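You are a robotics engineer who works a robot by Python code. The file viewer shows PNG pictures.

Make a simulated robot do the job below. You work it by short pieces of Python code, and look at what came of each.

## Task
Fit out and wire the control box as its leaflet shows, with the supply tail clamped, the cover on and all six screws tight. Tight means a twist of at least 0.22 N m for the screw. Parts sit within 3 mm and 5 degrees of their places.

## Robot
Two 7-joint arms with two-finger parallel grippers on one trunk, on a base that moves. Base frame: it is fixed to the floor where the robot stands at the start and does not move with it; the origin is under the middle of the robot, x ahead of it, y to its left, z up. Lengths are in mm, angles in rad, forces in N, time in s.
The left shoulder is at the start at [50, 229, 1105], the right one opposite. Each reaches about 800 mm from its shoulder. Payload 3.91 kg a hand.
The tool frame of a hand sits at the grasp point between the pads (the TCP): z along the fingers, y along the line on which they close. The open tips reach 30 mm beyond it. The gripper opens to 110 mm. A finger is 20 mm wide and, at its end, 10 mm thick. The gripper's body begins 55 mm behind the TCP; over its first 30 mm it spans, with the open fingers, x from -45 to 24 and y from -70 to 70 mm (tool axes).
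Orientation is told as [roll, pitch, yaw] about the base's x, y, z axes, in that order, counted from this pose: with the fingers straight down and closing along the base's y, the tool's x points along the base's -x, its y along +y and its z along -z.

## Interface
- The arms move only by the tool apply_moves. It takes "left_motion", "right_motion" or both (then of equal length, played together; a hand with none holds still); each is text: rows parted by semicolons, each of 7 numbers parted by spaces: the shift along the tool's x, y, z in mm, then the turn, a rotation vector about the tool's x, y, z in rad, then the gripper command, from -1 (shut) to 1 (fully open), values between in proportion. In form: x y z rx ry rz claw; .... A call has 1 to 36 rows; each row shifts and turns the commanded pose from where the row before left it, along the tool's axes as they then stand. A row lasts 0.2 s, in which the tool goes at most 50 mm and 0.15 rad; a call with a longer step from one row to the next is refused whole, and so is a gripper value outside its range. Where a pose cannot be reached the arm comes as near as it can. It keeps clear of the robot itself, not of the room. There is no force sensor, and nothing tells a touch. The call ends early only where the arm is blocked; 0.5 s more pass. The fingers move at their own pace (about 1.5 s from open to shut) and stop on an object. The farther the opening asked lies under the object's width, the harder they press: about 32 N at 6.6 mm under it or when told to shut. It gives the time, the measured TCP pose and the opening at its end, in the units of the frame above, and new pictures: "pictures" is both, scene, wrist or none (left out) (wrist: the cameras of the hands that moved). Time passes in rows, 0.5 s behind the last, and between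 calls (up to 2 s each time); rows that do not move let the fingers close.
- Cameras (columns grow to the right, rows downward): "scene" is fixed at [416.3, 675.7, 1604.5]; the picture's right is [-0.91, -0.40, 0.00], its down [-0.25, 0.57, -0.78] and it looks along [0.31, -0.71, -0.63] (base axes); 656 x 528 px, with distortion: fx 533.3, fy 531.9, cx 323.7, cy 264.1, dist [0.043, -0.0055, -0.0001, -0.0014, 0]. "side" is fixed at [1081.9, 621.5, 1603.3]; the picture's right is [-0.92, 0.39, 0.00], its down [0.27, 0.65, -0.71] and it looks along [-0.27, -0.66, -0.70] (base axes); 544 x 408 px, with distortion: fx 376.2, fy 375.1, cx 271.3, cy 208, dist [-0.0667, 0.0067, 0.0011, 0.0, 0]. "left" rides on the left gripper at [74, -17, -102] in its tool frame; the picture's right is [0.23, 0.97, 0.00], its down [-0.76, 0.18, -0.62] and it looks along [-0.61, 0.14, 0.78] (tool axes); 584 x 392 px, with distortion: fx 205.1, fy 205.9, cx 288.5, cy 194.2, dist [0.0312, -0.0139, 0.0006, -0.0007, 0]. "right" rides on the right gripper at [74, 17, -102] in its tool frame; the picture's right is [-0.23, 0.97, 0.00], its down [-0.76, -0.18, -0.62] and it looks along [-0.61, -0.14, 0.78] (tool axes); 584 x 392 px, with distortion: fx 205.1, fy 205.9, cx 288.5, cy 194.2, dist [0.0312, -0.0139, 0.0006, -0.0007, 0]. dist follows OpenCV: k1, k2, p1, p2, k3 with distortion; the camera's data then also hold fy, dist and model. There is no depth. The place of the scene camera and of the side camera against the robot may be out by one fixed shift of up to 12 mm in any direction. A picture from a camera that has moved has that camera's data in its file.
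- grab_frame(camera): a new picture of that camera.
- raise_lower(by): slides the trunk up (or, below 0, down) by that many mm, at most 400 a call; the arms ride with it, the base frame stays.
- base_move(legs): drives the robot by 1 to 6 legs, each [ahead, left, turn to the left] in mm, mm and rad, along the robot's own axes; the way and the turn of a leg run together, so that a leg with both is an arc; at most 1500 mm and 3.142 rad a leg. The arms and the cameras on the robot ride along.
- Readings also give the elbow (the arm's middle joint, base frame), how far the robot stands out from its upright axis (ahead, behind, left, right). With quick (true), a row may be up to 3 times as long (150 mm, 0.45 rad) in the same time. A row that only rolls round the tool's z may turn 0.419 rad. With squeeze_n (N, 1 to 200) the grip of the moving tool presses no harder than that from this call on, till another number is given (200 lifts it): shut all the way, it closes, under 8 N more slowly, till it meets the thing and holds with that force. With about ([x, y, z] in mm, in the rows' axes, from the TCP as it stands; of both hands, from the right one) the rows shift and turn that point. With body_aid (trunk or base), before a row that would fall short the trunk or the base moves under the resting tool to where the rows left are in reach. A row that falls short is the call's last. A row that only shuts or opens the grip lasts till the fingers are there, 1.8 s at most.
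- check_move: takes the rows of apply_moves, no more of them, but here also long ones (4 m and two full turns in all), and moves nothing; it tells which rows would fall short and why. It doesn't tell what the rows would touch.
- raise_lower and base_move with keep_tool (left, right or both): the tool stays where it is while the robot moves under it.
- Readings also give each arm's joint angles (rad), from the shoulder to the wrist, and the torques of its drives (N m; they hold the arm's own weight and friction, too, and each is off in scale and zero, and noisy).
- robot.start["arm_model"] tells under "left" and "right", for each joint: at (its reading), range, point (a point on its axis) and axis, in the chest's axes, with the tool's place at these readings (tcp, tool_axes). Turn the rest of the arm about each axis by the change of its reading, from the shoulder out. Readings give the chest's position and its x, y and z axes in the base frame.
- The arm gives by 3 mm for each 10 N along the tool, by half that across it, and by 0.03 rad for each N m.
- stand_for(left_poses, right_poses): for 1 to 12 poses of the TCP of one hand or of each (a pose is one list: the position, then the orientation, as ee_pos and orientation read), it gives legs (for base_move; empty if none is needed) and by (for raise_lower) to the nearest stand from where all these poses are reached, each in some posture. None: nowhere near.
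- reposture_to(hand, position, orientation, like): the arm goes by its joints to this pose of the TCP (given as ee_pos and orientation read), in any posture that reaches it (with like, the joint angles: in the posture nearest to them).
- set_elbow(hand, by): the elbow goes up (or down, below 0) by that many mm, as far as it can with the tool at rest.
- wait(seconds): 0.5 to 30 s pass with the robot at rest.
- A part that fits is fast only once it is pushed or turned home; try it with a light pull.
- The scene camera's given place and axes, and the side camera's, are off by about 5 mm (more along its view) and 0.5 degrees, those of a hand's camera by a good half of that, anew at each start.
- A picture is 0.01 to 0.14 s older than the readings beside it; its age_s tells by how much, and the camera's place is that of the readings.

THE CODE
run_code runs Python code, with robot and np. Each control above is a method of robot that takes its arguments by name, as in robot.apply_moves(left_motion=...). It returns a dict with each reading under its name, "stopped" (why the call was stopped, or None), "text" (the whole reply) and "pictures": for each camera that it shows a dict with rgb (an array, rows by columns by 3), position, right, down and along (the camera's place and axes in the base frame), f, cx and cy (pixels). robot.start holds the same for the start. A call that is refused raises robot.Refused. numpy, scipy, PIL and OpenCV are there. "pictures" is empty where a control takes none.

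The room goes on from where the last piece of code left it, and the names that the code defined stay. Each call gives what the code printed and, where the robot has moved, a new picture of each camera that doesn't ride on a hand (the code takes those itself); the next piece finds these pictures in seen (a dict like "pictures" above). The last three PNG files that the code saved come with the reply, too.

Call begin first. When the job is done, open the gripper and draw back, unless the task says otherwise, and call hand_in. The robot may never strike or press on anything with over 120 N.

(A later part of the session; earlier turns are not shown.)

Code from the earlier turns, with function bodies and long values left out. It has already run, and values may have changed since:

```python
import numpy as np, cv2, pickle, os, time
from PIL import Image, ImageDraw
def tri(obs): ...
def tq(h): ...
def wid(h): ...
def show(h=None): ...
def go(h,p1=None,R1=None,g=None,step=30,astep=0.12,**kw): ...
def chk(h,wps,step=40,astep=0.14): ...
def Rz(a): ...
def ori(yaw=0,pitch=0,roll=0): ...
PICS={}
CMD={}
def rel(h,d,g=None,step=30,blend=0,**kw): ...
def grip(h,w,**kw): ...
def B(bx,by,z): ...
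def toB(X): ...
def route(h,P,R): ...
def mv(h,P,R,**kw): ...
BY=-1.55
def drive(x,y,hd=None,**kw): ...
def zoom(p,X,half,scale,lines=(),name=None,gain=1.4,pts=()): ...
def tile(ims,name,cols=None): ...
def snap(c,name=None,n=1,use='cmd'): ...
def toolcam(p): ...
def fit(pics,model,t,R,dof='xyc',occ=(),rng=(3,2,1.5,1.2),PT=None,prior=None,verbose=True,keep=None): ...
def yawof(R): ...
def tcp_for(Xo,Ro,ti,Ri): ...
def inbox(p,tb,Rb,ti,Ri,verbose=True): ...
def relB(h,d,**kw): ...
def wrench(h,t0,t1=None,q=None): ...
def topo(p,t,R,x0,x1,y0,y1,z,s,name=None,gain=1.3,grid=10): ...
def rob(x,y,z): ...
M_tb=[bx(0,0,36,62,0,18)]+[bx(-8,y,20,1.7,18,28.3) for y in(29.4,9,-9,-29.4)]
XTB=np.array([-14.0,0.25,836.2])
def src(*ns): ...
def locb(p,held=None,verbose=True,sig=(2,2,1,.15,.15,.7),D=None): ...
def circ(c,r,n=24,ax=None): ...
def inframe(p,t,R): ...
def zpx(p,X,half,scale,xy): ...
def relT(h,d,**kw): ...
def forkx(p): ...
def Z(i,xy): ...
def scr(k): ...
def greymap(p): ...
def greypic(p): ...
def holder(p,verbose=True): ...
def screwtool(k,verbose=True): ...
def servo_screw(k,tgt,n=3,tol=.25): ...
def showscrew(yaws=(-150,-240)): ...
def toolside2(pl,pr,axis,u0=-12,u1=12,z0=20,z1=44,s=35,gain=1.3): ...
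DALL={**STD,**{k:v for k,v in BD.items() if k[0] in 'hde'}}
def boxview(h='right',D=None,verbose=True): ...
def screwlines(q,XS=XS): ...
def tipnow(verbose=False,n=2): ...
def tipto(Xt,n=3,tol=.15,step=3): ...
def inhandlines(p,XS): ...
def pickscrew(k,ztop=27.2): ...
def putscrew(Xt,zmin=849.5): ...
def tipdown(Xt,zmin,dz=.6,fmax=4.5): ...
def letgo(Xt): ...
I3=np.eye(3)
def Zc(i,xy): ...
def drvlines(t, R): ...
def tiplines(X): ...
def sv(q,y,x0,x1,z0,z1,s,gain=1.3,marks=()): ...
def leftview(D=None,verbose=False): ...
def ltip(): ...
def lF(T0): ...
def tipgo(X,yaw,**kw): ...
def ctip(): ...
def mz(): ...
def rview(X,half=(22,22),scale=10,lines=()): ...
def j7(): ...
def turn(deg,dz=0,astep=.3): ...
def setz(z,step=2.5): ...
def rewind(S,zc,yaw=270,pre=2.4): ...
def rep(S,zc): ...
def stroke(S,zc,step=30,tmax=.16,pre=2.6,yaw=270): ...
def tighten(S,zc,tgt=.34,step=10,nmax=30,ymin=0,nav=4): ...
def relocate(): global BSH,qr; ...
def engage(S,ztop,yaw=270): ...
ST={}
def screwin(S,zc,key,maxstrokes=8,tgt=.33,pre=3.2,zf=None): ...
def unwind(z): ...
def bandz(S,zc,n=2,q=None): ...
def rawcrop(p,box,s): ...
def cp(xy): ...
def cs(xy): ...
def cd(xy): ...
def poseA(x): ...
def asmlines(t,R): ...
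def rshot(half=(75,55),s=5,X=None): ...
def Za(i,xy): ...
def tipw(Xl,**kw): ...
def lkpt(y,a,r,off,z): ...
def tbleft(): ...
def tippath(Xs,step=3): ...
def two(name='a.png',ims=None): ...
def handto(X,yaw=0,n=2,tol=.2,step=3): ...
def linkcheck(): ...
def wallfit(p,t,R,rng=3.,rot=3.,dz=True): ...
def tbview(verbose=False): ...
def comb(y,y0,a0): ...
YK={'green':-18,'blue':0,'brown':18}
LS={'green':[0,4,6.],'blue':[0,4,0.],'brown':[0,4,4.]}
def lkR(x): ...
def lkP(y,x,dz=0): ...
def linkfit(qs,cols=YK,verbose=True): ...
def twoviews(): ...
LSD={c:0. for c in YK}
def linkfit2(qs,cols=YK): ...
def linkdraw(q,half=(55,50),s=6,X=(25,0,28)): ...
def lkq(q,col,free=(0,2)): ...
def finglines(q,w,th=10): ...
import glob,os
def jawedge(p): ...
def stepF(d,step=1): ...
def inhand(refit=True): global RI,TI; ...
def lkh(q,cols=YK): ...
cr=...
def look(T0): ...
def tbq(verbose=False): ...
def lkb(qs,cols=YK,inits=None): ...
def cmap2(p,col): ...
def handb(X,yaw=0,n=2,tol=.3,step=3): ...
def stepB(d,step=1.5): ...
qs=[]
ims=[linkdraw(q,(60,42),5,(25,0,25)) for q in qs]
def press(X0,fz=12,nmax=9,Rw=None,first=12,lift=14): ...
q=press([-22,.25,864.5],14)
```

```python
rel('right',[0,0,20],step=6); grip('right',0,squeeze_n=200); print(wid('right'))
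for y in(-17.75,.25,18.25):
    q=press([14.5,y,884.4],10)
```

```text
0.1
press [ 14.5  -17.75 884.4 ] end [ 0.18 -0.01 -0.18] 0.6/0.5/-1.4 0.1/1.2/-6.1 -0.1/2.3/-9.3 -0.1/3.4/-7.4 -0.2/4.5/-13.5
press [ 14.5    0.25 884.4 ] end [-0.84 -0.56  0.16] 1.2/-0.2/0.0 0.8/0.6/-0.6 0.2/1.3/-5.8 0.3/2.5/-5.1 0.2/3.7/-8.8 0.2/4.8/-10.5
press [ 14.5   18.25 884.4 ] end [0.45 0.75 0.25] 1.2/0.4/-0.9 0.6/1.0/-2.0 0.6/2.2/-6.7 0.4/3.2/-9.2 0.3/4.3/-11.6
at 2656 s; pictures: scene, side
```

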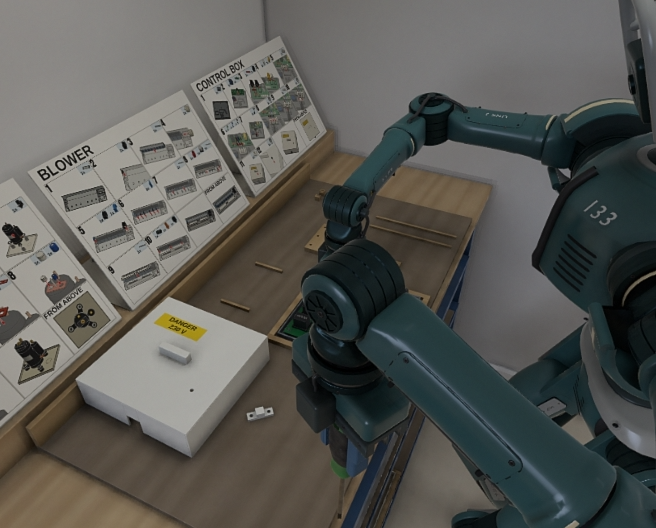

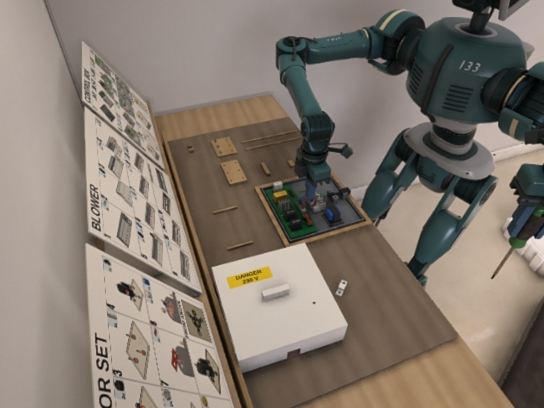

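```python
rel('right',[0,0,20],step=8); grip('right',100)
go('right',B(-45,-17,945),Rz(BY)@ori(0),step=12)
qb=boxview('right')
im=topo(qb,np.zeros(3),I3,-130,50,-90,90,860,5,name='a.png')
im=zoom(qb,(-60,0,860),(130,100),5,lines=asmlines(np.array(XTB),I3)+cr,name='b.png')
print([k for k in PICS if 'leaf' in k or k.startswith('l')][:30])
print(sorted(glob.glob('*.png')))
```

```text
pnp 5 marks, shift [ 0.59  0.28 -0.74 -0.01  0.07 -0.05] max res 0.25 []
['leaf0', 'leaf1', 'leaf2', 'leaf3', 'leaf4', 'leaf5', 'leaf6', 'leaf7', 'leaf8', 'leaf9', 'lk1', 'lk2']
['a.png', 'a1.png', 'a2.png', 'a3.png', 'b.png', 'c.png', 'leaf.png', 'left.png', 'right.png', 'scene.png', 'side.png']
at 2660 s; pictures: scene, side, a.png, b.png
```

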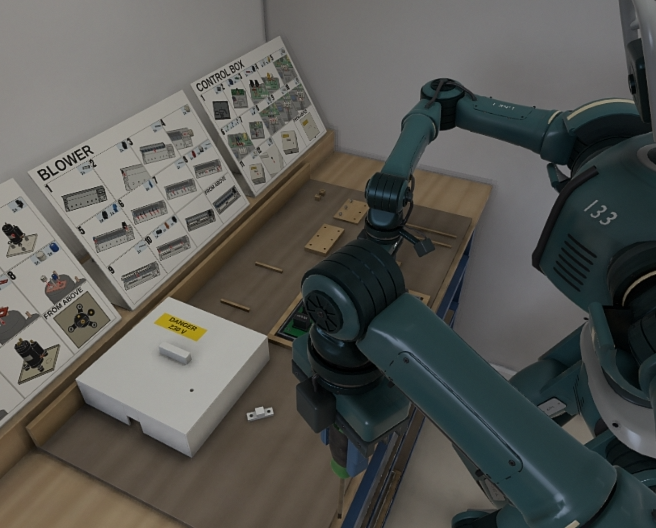

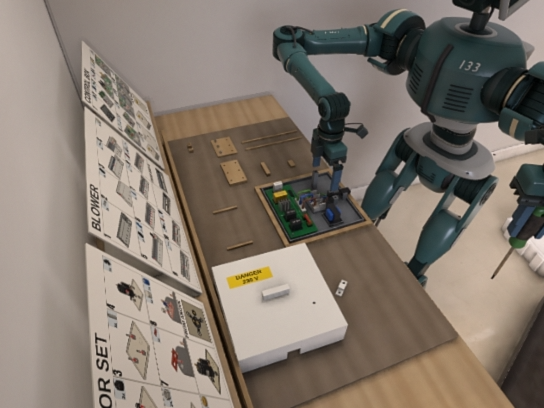

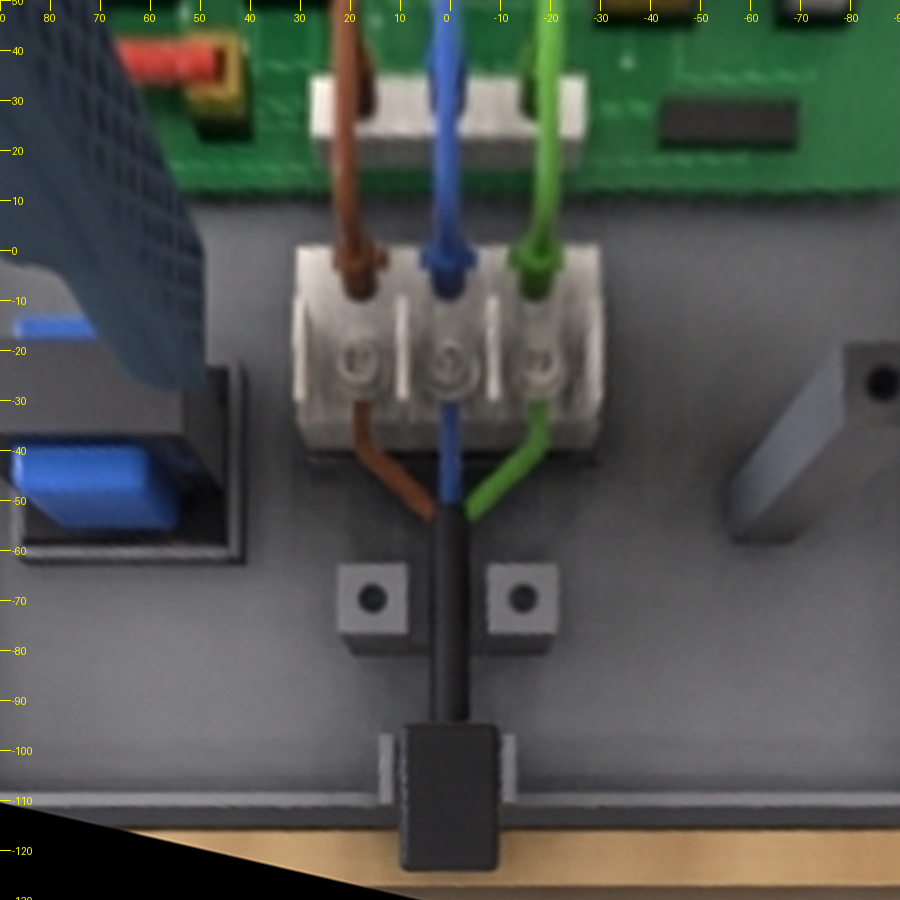

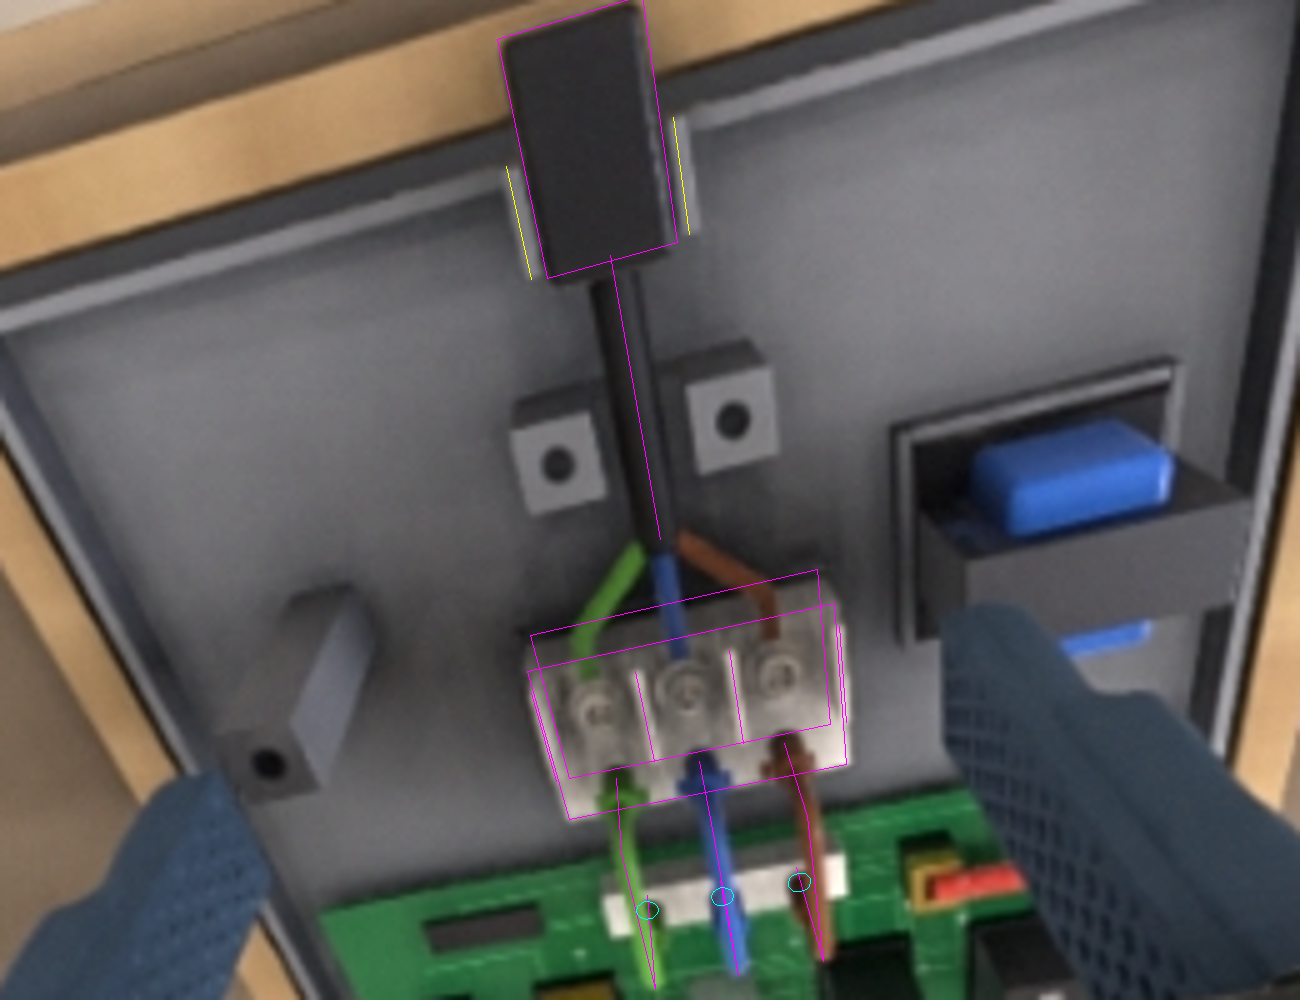

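```python
im=Image.open('leaf.png'); print(im.size); im.save('a.png')
```

```text
(1360, 1520)
at 2660 s; pictures: a.png
```

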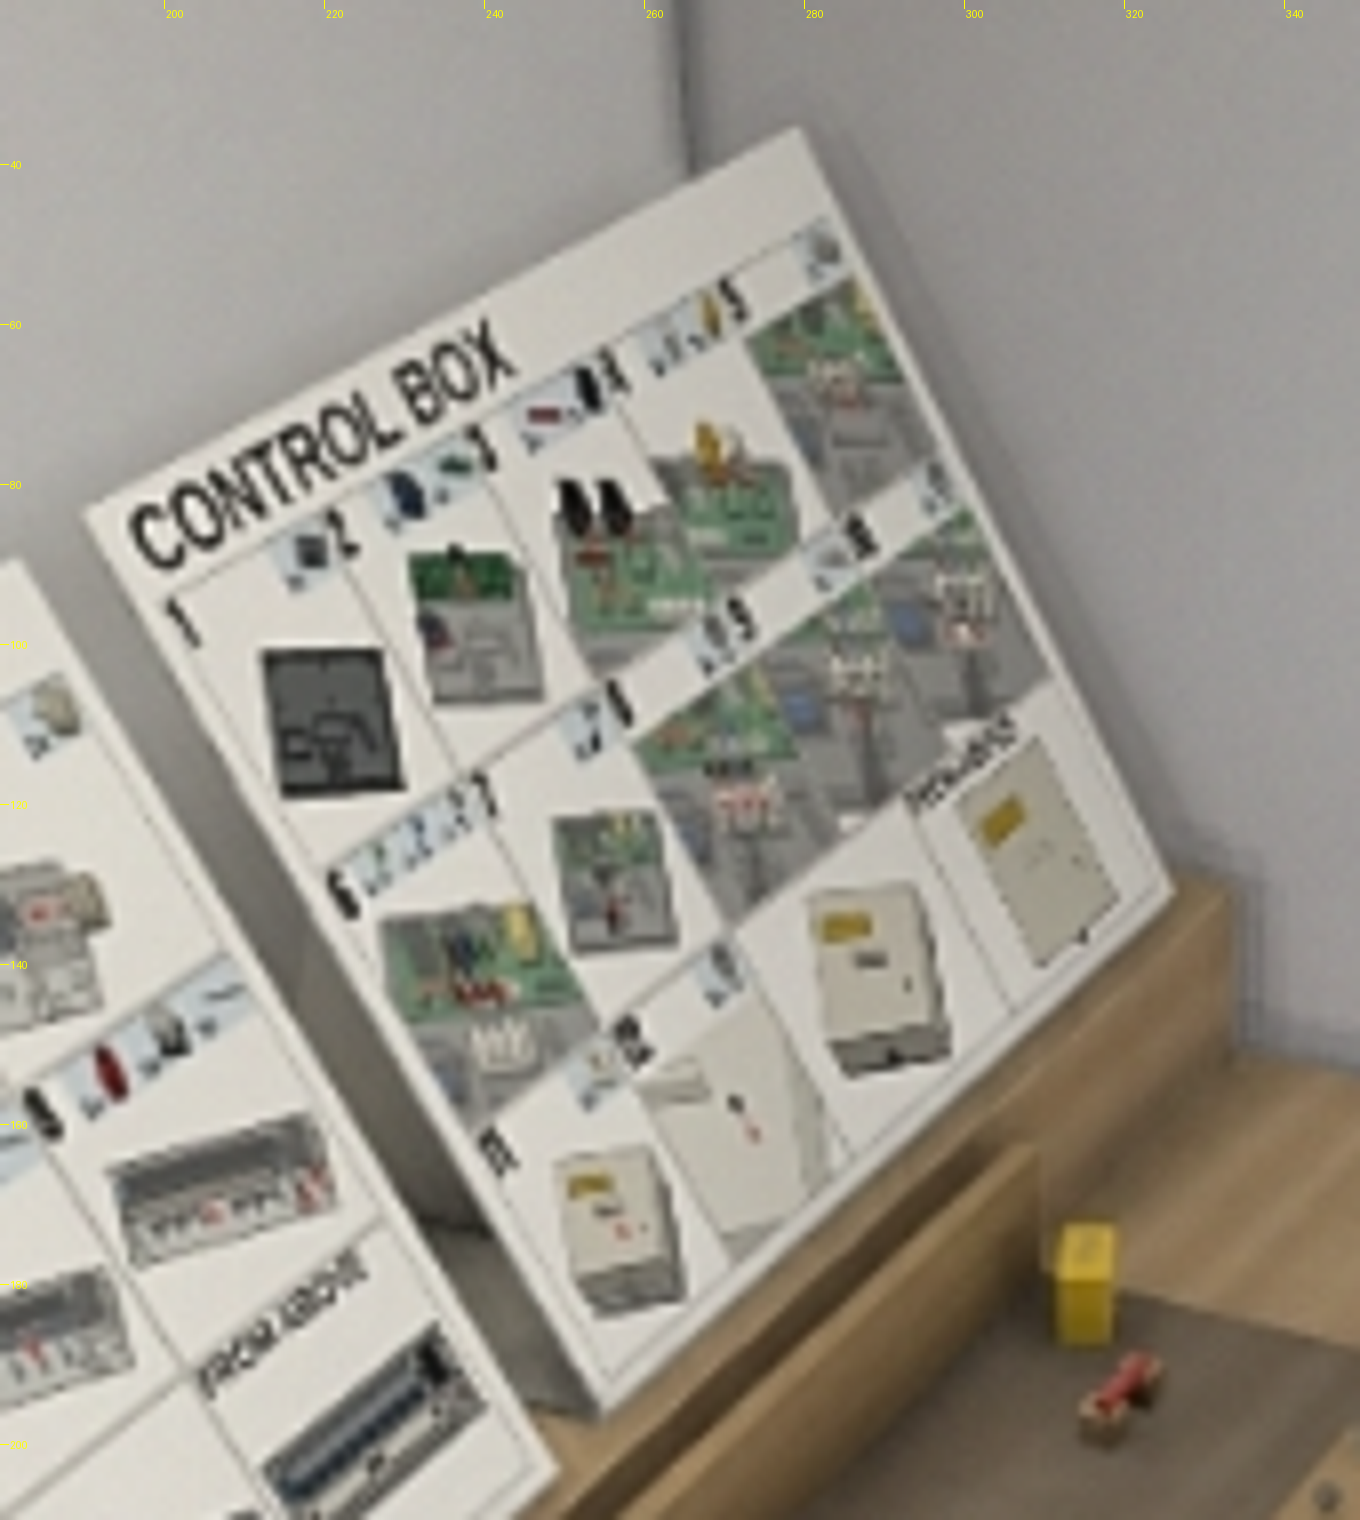

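```python
CB0=np.array([737.05,223.8,832.5])
go('right',B(-45,-17,975),Rz(BY)@ori(0),step=15)
print(chk('right',route('right',[737,224,940],ori(-49.5))+[(np.array([737,224,863.]),ori(-49.5))]))
print(ST['r']['text'][:1500])
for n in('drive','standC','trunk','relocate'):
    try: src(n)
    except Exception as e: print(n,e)
```

```text
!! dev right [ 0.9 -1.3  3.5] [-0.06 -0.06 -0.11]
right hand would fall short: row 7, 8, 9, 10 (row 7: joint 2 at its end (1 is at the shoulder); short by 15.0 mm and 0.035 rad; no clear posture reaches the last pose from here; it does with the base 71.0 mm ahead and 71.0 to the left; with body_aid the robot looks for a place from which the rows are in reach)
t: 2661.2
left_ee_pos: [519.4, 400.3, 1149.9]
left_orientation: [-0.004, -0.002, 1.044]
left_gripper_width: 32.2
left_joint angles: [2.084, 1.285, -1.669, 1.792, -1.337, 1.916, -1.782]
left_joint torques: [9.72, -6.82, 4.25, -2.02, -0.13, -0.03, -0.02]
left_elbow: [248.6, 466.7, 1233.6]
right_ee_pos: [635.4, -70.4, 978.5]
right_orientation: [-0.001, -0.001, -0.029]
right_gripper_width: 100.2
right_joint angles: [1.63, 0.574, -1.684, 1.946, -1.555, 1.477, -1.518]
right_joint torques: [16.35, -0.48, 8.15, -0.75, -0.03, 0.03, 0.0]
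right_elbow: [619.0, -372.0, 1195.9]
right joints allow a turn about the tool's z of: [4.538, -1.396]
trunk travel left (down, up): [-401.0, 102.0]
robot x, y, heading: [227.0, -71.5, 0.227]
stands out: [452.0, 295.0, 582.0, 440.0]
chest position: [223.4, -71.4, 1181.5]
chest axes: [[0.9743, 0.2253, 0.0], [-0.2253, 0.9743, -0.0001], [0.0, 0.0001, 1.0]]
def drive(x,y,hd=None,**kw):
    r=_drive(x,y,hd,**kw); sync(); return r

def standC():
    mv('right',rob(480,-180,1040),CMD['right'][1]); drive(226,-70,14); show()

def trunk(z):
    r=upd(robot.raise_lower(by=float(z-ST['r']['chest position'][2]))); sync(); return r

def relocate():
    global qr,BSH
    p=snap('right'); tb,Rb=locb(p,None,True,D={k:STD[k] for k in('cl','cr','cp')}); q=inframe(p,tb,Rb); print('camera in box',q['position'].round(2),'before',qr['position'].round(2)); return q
at 2661 s; pictures: scene, side
```

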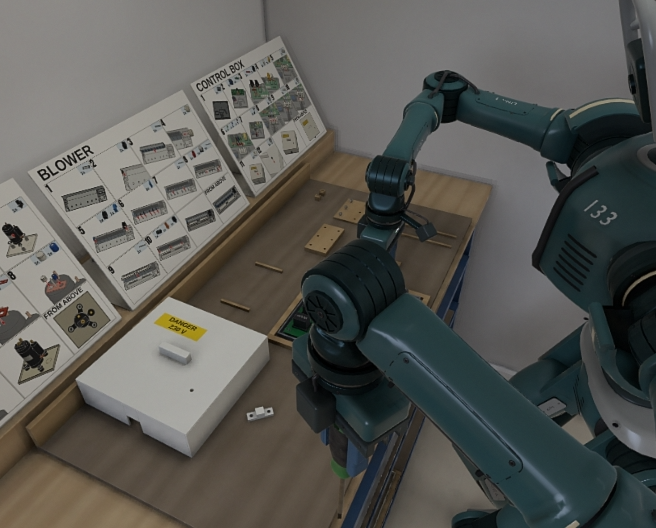

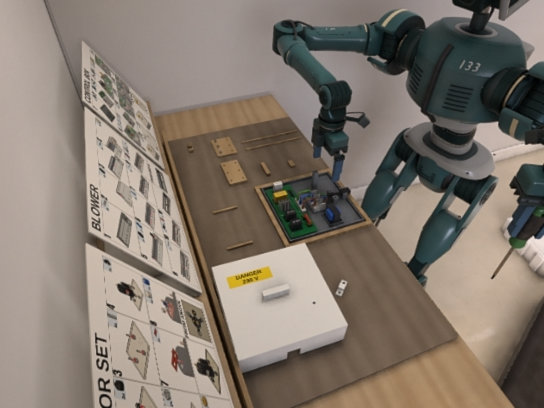

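```python
go('right',CMD['right'][0]+[-30,0,25],step=15)
drive(226,-20,35); show()
print(chk('right',route('right',[737,224,940],ori(-49.5))+[(np.array([737,224,863.]),ori(-49.5))]))
```

```text
left [323.8, 528.2, 1148.1] [-0.004, -0.003, 1.427] w 32.2 q [2.08, 1.28, -1.67, 1.79, -1.34, 1.92, -1.78] elb [43.7, 490.1, 1229.6]
right [578.4, 121.8, 1000.2] [-0.001, -0.003, 0.355] w 100.2 q [1.67, 0.58, -1.65, 2.05, -1.51, 1.52, -1.42] elb [706.3, -150.2, 1209.8]
t 2664.6 base [225.5, -18.2, 0.608] chest [225.1, -19.5, 1181.3] out [452.0, 295.0, 582.0, 440.0]
every row is in reach
at 2665 s; pictures: scene, side
```

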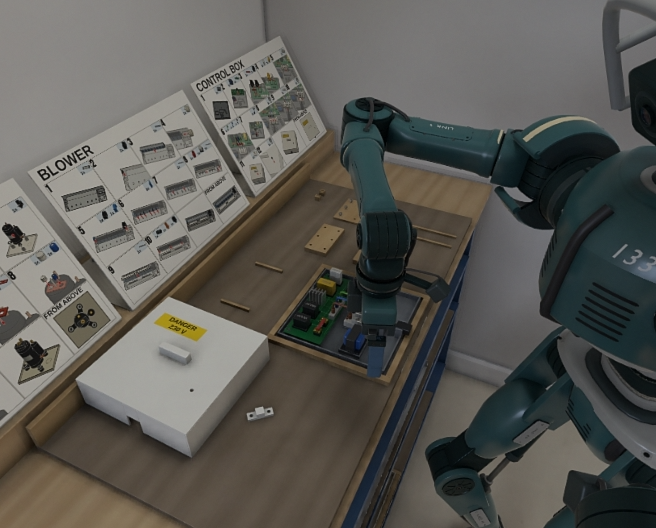

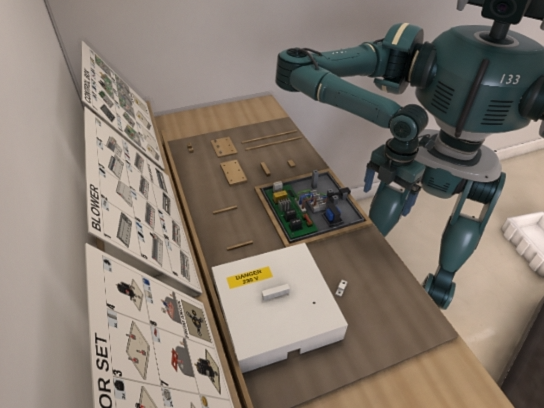

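```python
mv('right',[715,235,945],ori(-49.5)); cb1=snap('right','cb1')
go('right',[735,224,905],ori(-49.5),g=None,step=10) if False else None
go('right',[752,195,935],ori(-49.5),step=10); cb2=snap('right','cb2')
mv('right',[725,214,940],ori(-139.5)); cb3=snap('right','cb3')
Rc=Rz(40.5)
tile([zoom(v,CB0+[0,0,5],(42,36),7) for v in(cb1,cb2,cb3)],'a.png',3)
```

```text
at 2672 s; pictures: scene, side, a.png
```

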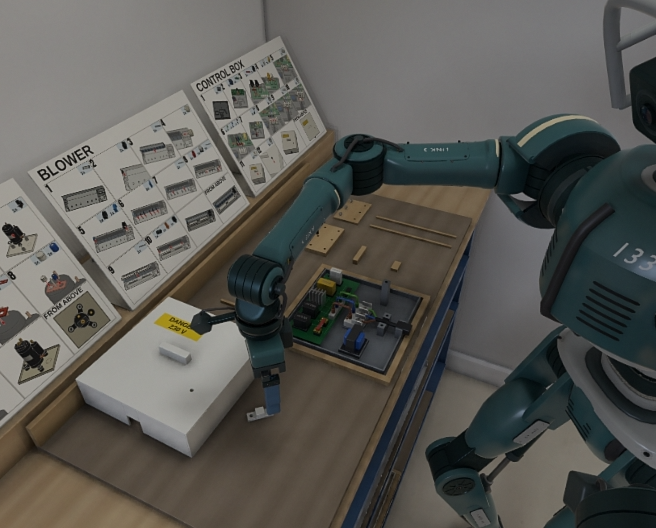

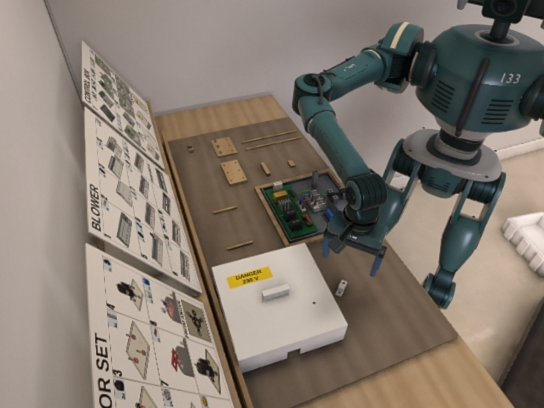

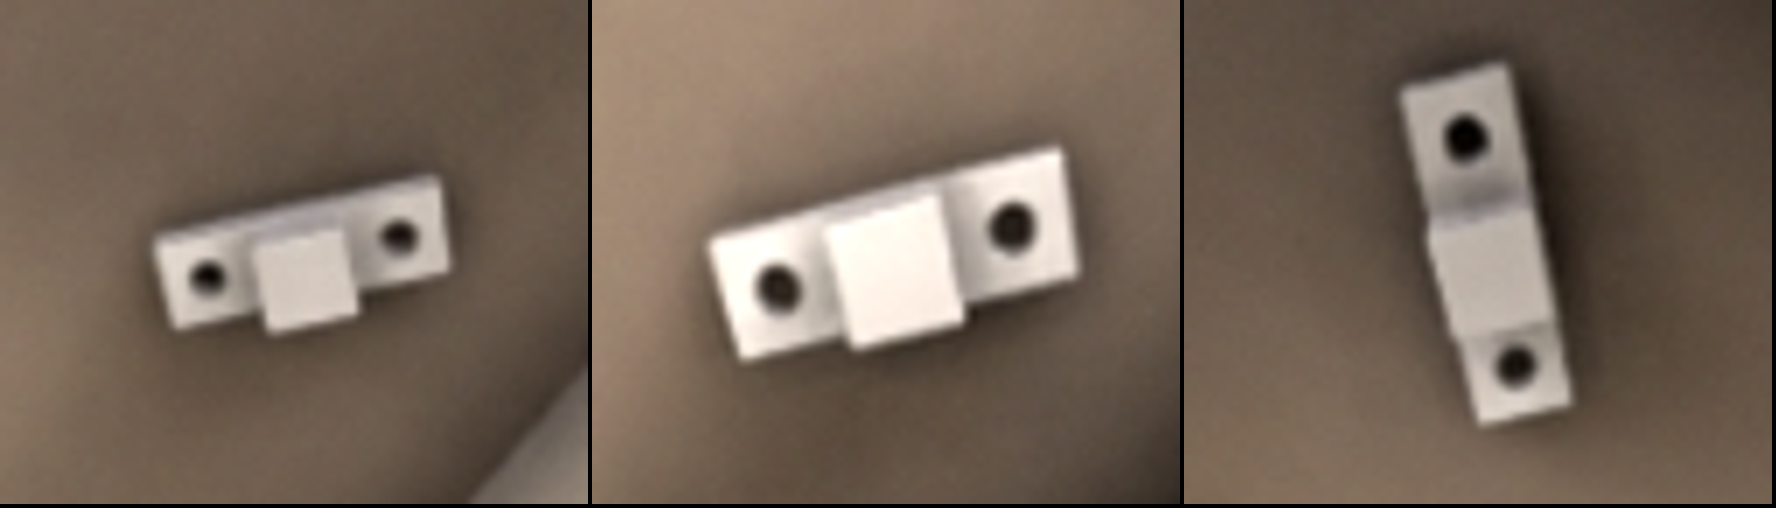

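```python
Xz=CB0+[0,0,5]; off=[0,592,1184]
def U_(i,x,y): v=(cb1,cb2,cb3)[i]; return (v,zpx(v,Xz,(42,36),7,(x-off[i],y)))
# image right = +y of tool. views 1,2: right end = +long ; view 3: top end = +long
feats={'hole-':[U_(0,208,277),U_(1,779,288),U_(2,1516,366)],'hole+':[U_(0,399,237),U_(1,1013,228),U_(2,1466,137)],
'c-far':[U_(0,174,330),U_(1,742,362),U_(2,1572,406)],'c+far':[U_(0,451,271),U_(1,1080,276),U_(2,1507,63)],
'c-near':[U_(0,156,246),U_(1,710,239),U_(2,1479,427)],'c+near':[U_(0,441,182),U_(1,1062,148),U_(2,1400,92)],
'b-far':[U_(0,269,335),U_(1,853,351),U_(2,1552,320)],'b+far':[U_(0,359,316),U_(1,965,324),U_(2,1533,207)],'b-near':[U_(0,254,246),U_(1,827,228),U_(2,1451,339)],'b+near':[U_(0,346,226),U_(1,940,196),U_(2,1428,229)]}
for k,o in feats.items():
    r=tri(o); Xw=r[0] if isinstance(r,tuple) else r; print(k,(Rz(40.5).T@(np.array(Xw)-CB0)).round(2), r[1] if isinstance(r,tuple) else '')
```

```text
hole- [-14.97  -0.44   3.4 ] [0.38, 0.35, 0.48]
hole+ [15.19 -0.66  3.31] [0.37, 0.42, 0.53]
c-far [-21.95  -7.27   5.04] [0.23, 0.17, 0.3]
c+far [22.33 -7.75  3.93] [0.32, 0.4, 0.63]
c-near [-21.66   6.88   4.75] [0.54, 0.6, 0.76]
c+near [22.37  6.39  3.39] [0.57, 0.45, 0.9]
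b-far [-6.81 -7.3  13.32] [0.27, 0.24, 0.34]
b+far [ 7.22 -7.75 12.37] [0.24, 0.31, 0.45]
b-near [-6.45  6.52 12.1 ] [0.55, 0.23, 0.43]
b+near [ 7.35  6.19 10.89] [0.52, 0.42, 0.47]
at 2672 s; pictures: none, as the robot has not moved
```

```python
M_cb=[(np.array([-7,-22,0.]),np.array([7,22,4.])),(np.array([-7,-7,4.]),np.array([7,7,12.]))]
D_cb={'a':(np.array([0,15,4.]),2.7,-1,None),'b':(np.array([0,-15,4.]),2.7,-1,None)}
tcb=CB0+Rz(40.5)@[.15,-.5,0]; Rcb=Rz(-50)
RIc=np.array([[0,1,0],[1,0,0],[0,0,-1.]]); TIc=np.array([0,.25,31.])
grip('right',30)
def cbsee():
    global tcb,Rcb
    p=snap('right'); tcb,Rcb=fit([p],M_cb,tcb,Rcb,dof='xyc',verbose=False); t=p['Rt'].T@(tcb-p['tcp']); R=p['Rt'].T@Rcb
    print('bar in tool',t.round(2),'yaw %.2f'%yawof(RIc.T@R)); return p,t,R
P,R=tcp_for(tcb,Rcb,TIc,RIc); print(P,yawof(R@ori(0).T))
go('right',P+[0,0,25],R,step=10); p,t,R_=cbsee()
P,R=tcp_for(tcb,Rcb,TIc,RIc); go('right',P+[0,0,6]+(CMD['right'][0]-p['tcp']),R,step=5); p,t,R_=cbsee()
relT('right',[t[0]-TIc[0],t[1]-TIc[1],6],step=2); p,t,R_=cbsee()
def boxl(M,t,R,c=(255,0,255)):
    return [(np.array([[lo[0],lo[1],z],[hi[0],lo[1],z],[hi[0],hi[1],z],[lo[0],hi[1],z],[lo[0],lo[1],z]])@R.T+t,c) for lo,hi in M for z in(lo[2],hi[2])]
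im=zoom(p,tcb+[0,0,5],(50,42),9,lines=boxl(M_cb,tcb,Rcb),name='a.png')
```

```text
[737.32808802 223.70872534 863.5       ] -140.00000000000003
bar in tool [-1.02  0.58 56.02] yaw 0.11
bar in tool [-0.14 -0.43 37.87] yaw 0.25
bar in tool [-0.49 -0.27 31.61] yaw 0.12
at 2678 s; pictures: scene, side, a.png
```

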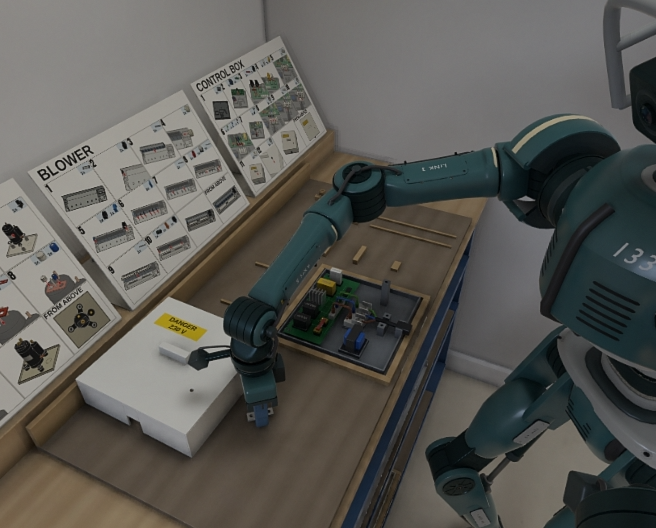

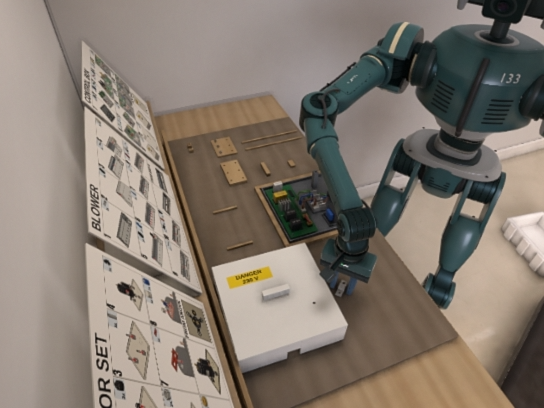

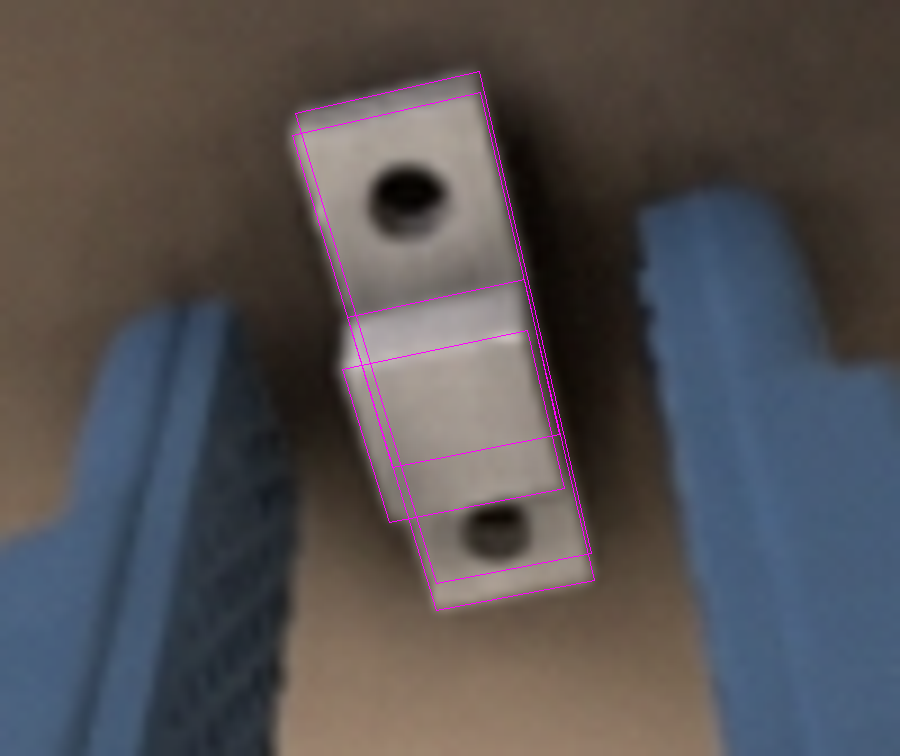

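```python
grip('right',0,squeeze_n=15); robot.wait(seconds=.5); print(wid('right'))
rel('right',[0,0,10],step=3); rel('right',[0,0,110],step=20,blend=1)
p=snap('right'); pt=toolcam(p); TIc,RIc2=fit([pt],M_cb,np.array([-.5,.25,31.3]),RIc,dof='xyzc'); print(TIc,yawof(RIc.T@RIc2))
i1=zoom(pt,TIc,(40,36),8,lines=boxl(M_cb,TIc,RIc2))
mv('right',rob(440,-60,1000),ori(-91.55+21)); drive(226,-70,14); show()
tile([i1],'a.png')
```

```text
13.5
fit t [-0.56  0.53 30.96] n 50 / 96 res 0.31
[-0.55532792  0.52644654 30.96408474] 0.01902027107914775
left [509.2, 409.7, 1148.7] [-0.003, -0.002, 1.069] w 32.2 q [2.07, 1.28, -1.65, 1.79, -1.34, 1.93, -1.78] elb [235.3, 472.8, 1231.0]
right [667.7, -18.5, 1000.1] [-0.004, -0.001, -1.586] w 13.4 q [1.66, 0.44, -1.64, 1.73, -1.49, 1.52, -0.02] elb [637.1, -314.5, 1199.6]
t 2687.2 base [224.1, -71.9, 0.257] chest [225.1, -70.3, 1177.4] out [502.0, 295.0, 582.0, 400.0]
at 2687 s; pictures: scene, side, a.png
```

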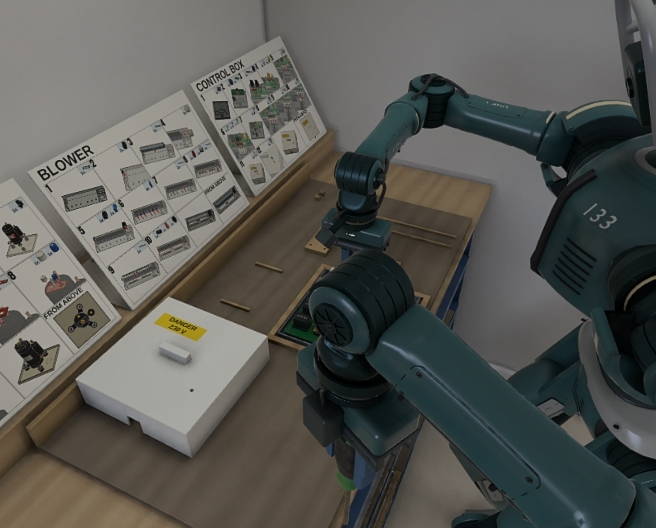

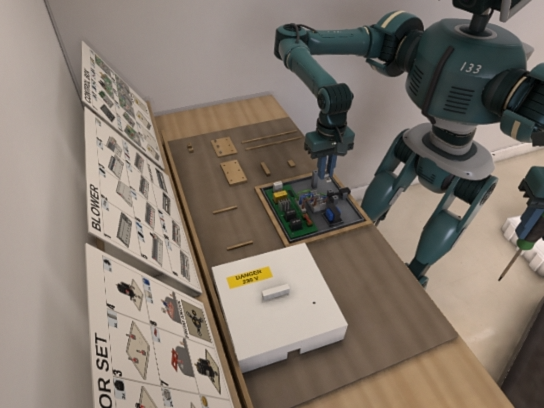

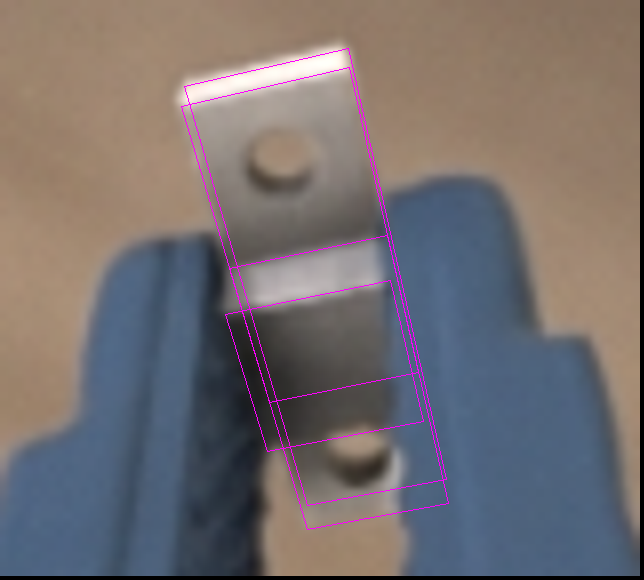

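```python
HC=(M_cb,np.array([-.55,.4,31.2]),RIc); XC=np.array([-69.88,.45,860.6])
P,R=tcp_for(B(*XC),Rz(BY),HC[1],HC[2]); mv('right',[P[0],P[1],975],R); go('right',P+[0,0,32],R,step=12)
p=snap('right'); tb,Rb=locb(p,HC,True,D=DALL); X_,R_=inbox(p,tb,Rb,HC[1],HC[2]); qb=inframe(p,tb,Rb)
hl=[(circ([-69.88,y,860.6],2.7),(0,255,255)) for y in(15.45,-14.55)]
im=zoom(qb,(-60,0,865),(150,100),5,lines=boxl(M_cb,X_,R_)+hl+cr,name='a.png')
```

```text
pnp 3 marks, shift [ 0.99 -1.69  0.61  0.01  0.    0.17] max res 0.18 []
part in box [-70.4    2.39 892.12] rot [-0.01 -0.04 -0.11]
at 2690 s; pictures: scene, side, a.png
```

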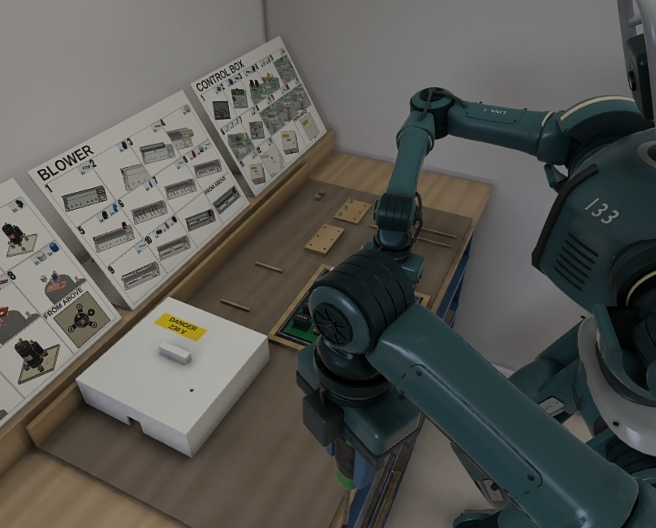

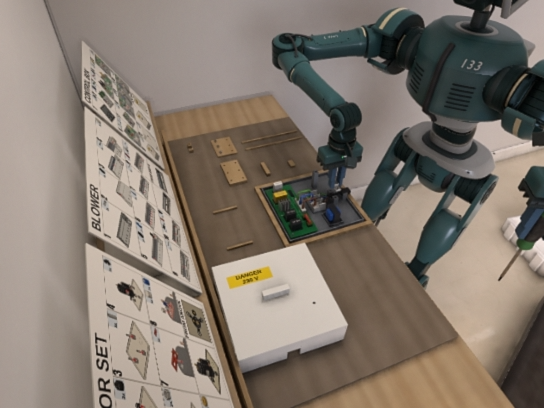

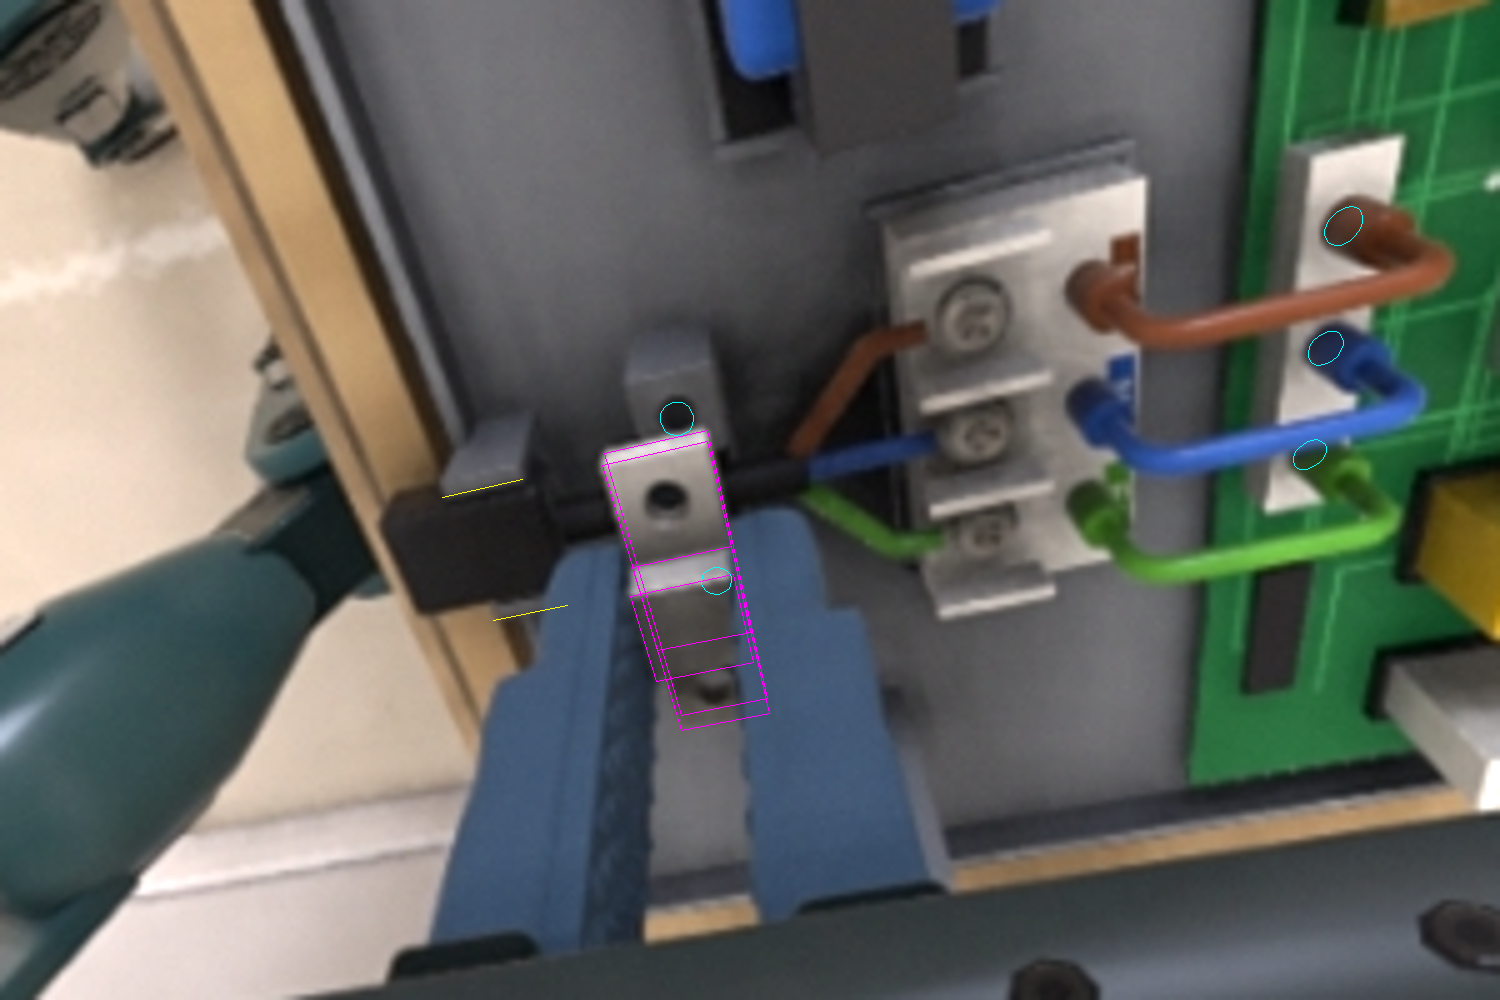

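```python
M_hd=[(np.array([41,-28,8.]),np.array([53,28,18.]))]
occ_l=[(np.array([5,y-4.5,18.])+XTB,np.array([52,y+4.5,49.])+XTB) for y in(-18,0,18)]
tTB,RTB=fit([qb],M_tb,np.array(XTB),I3,dof='xyc'); print(tTB,yawof(RTB))
def cwhere(H=None,verbose=True):
    H=H or HC
    p=snap('right'); t0=B(*tTB)+CORR; t,R=fit([p],M_tb,t0,Rz(BY+.17)@RTB,dof='xyzc',verbose=False)
    Rb=R@RTB.T; tb=t-Rb@tTB; X,Rr=inbox(p,tb,Rb,H[1],H[2],False); q=inframe(p,tb,Rb)
    tb2,Rb2=locb(p,H,False,D=DALL); X2,_=inbox(p,tb2,Rb2,H[1],H[2],False)
    if verbose: print('bar-target',(X-XC).round(2),'yaw %.2f'%yawof(Rr),'| by marks',(X2-XC).round(2),'| cmd',(toB(p['cmd'][0]+p['cmd'][1]@H[1])-XC).round(2))
    return q,X,Rr
CORR=(tb+Rb@tTB)-B(*tTB); print(CORR)
q,X_,R_=cwhere()
relB('right',XC+[0,0,12]-X_,step=4); q,X_,R_=cwhere()
relB('right',XC+[0,0,4]-X_,step=3); q,X_,R_=cwhere()
M_post=[(np.array([-76.9,y-7,836.3]),np.array([-62.9,y+7,860.6])) for y in(15.45,-14.55)]
im=zoom(q,(-69,8,862),(45,40),11,lines=boxl(M_cb[:1],X_,R_)+boxl(M_post[:1],np.zeros(3),I3,(0,255,255)),name='a.png')
```

```text
fit t [-13.89   0.59 836.2 ] n 285 / 559 res 0.32
[-13.89464037   0.59404437 836.2       ] -0.2608211694170935
[ 0.94826803 -1.8892629   0.61276095]
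bar-target [-0.67  2.16 32.38] yaw 0.03 | by marks [-0.51  1.94 31.51] | cmd [ 0.36 -0.07 32.09]
bar-target [-1.38 -0.64 12.06] yaw 0.08 | by marks [-1.16 -1.57 11.19] | cmd [ 1.03 -2.23 11.71]
bar-target [ 0.45 -0.27  3.43] yaw -0.01 | by marks [ 0.27 -0.72  3.28] | cmd [ 2.41 -1.59  3.65]
at 2692 s; pictures: scene, side, a.png
```

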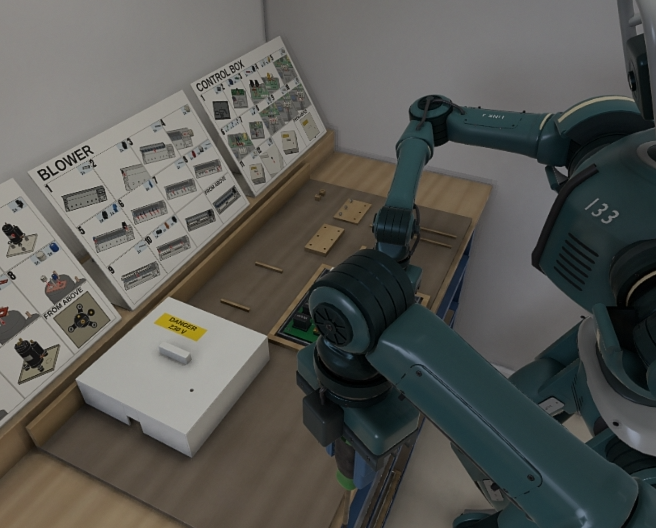

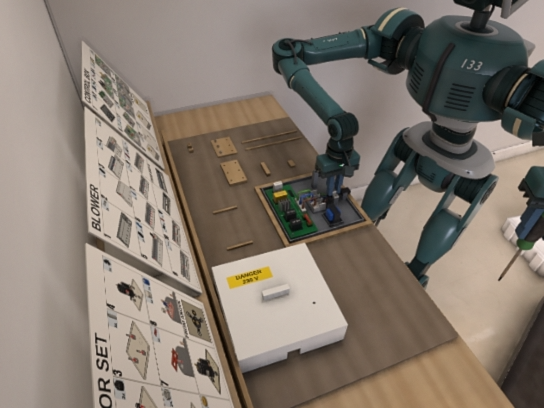

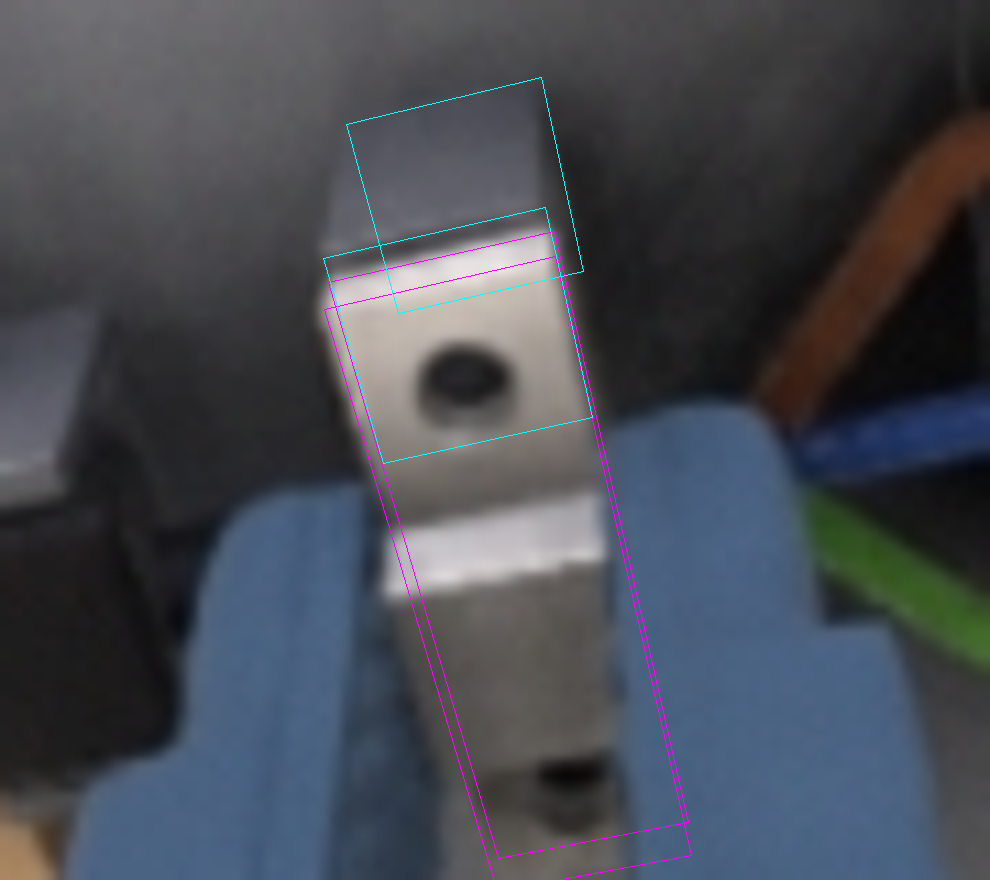

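```python
T0=tq('right')
relB('right',[-.35,.4,-2],step=1); q,X_,R_=cwhere(); print(wrench('right',T0)[0].round(1))
d=XC-X_
if np.abs(d[:2]).max()>.35:
    relB('right',d*[.7,.7,0],step=1); q,X_,R_=cwhere()
ims=[zoom(q,(-69,8,862),(35,35),11)]
tile(ims,'a.png')
```

```text
bar-target [-0.61  0.93  1.65] yaw -0.16 | by marks [-0.69  0.08  1.19] | cmd [ 2.06 -1.19  1.65]
[ 0.3 -0.6  0.7]
no marks
bar-target [0.21 1.51 1.17] yaw -1.40 | by marks [ 2.33 -1.91  1.72] | cmd [ 2.49 -1.85  1.65]
at 2694 s; pictures: scene, side, a.png
```

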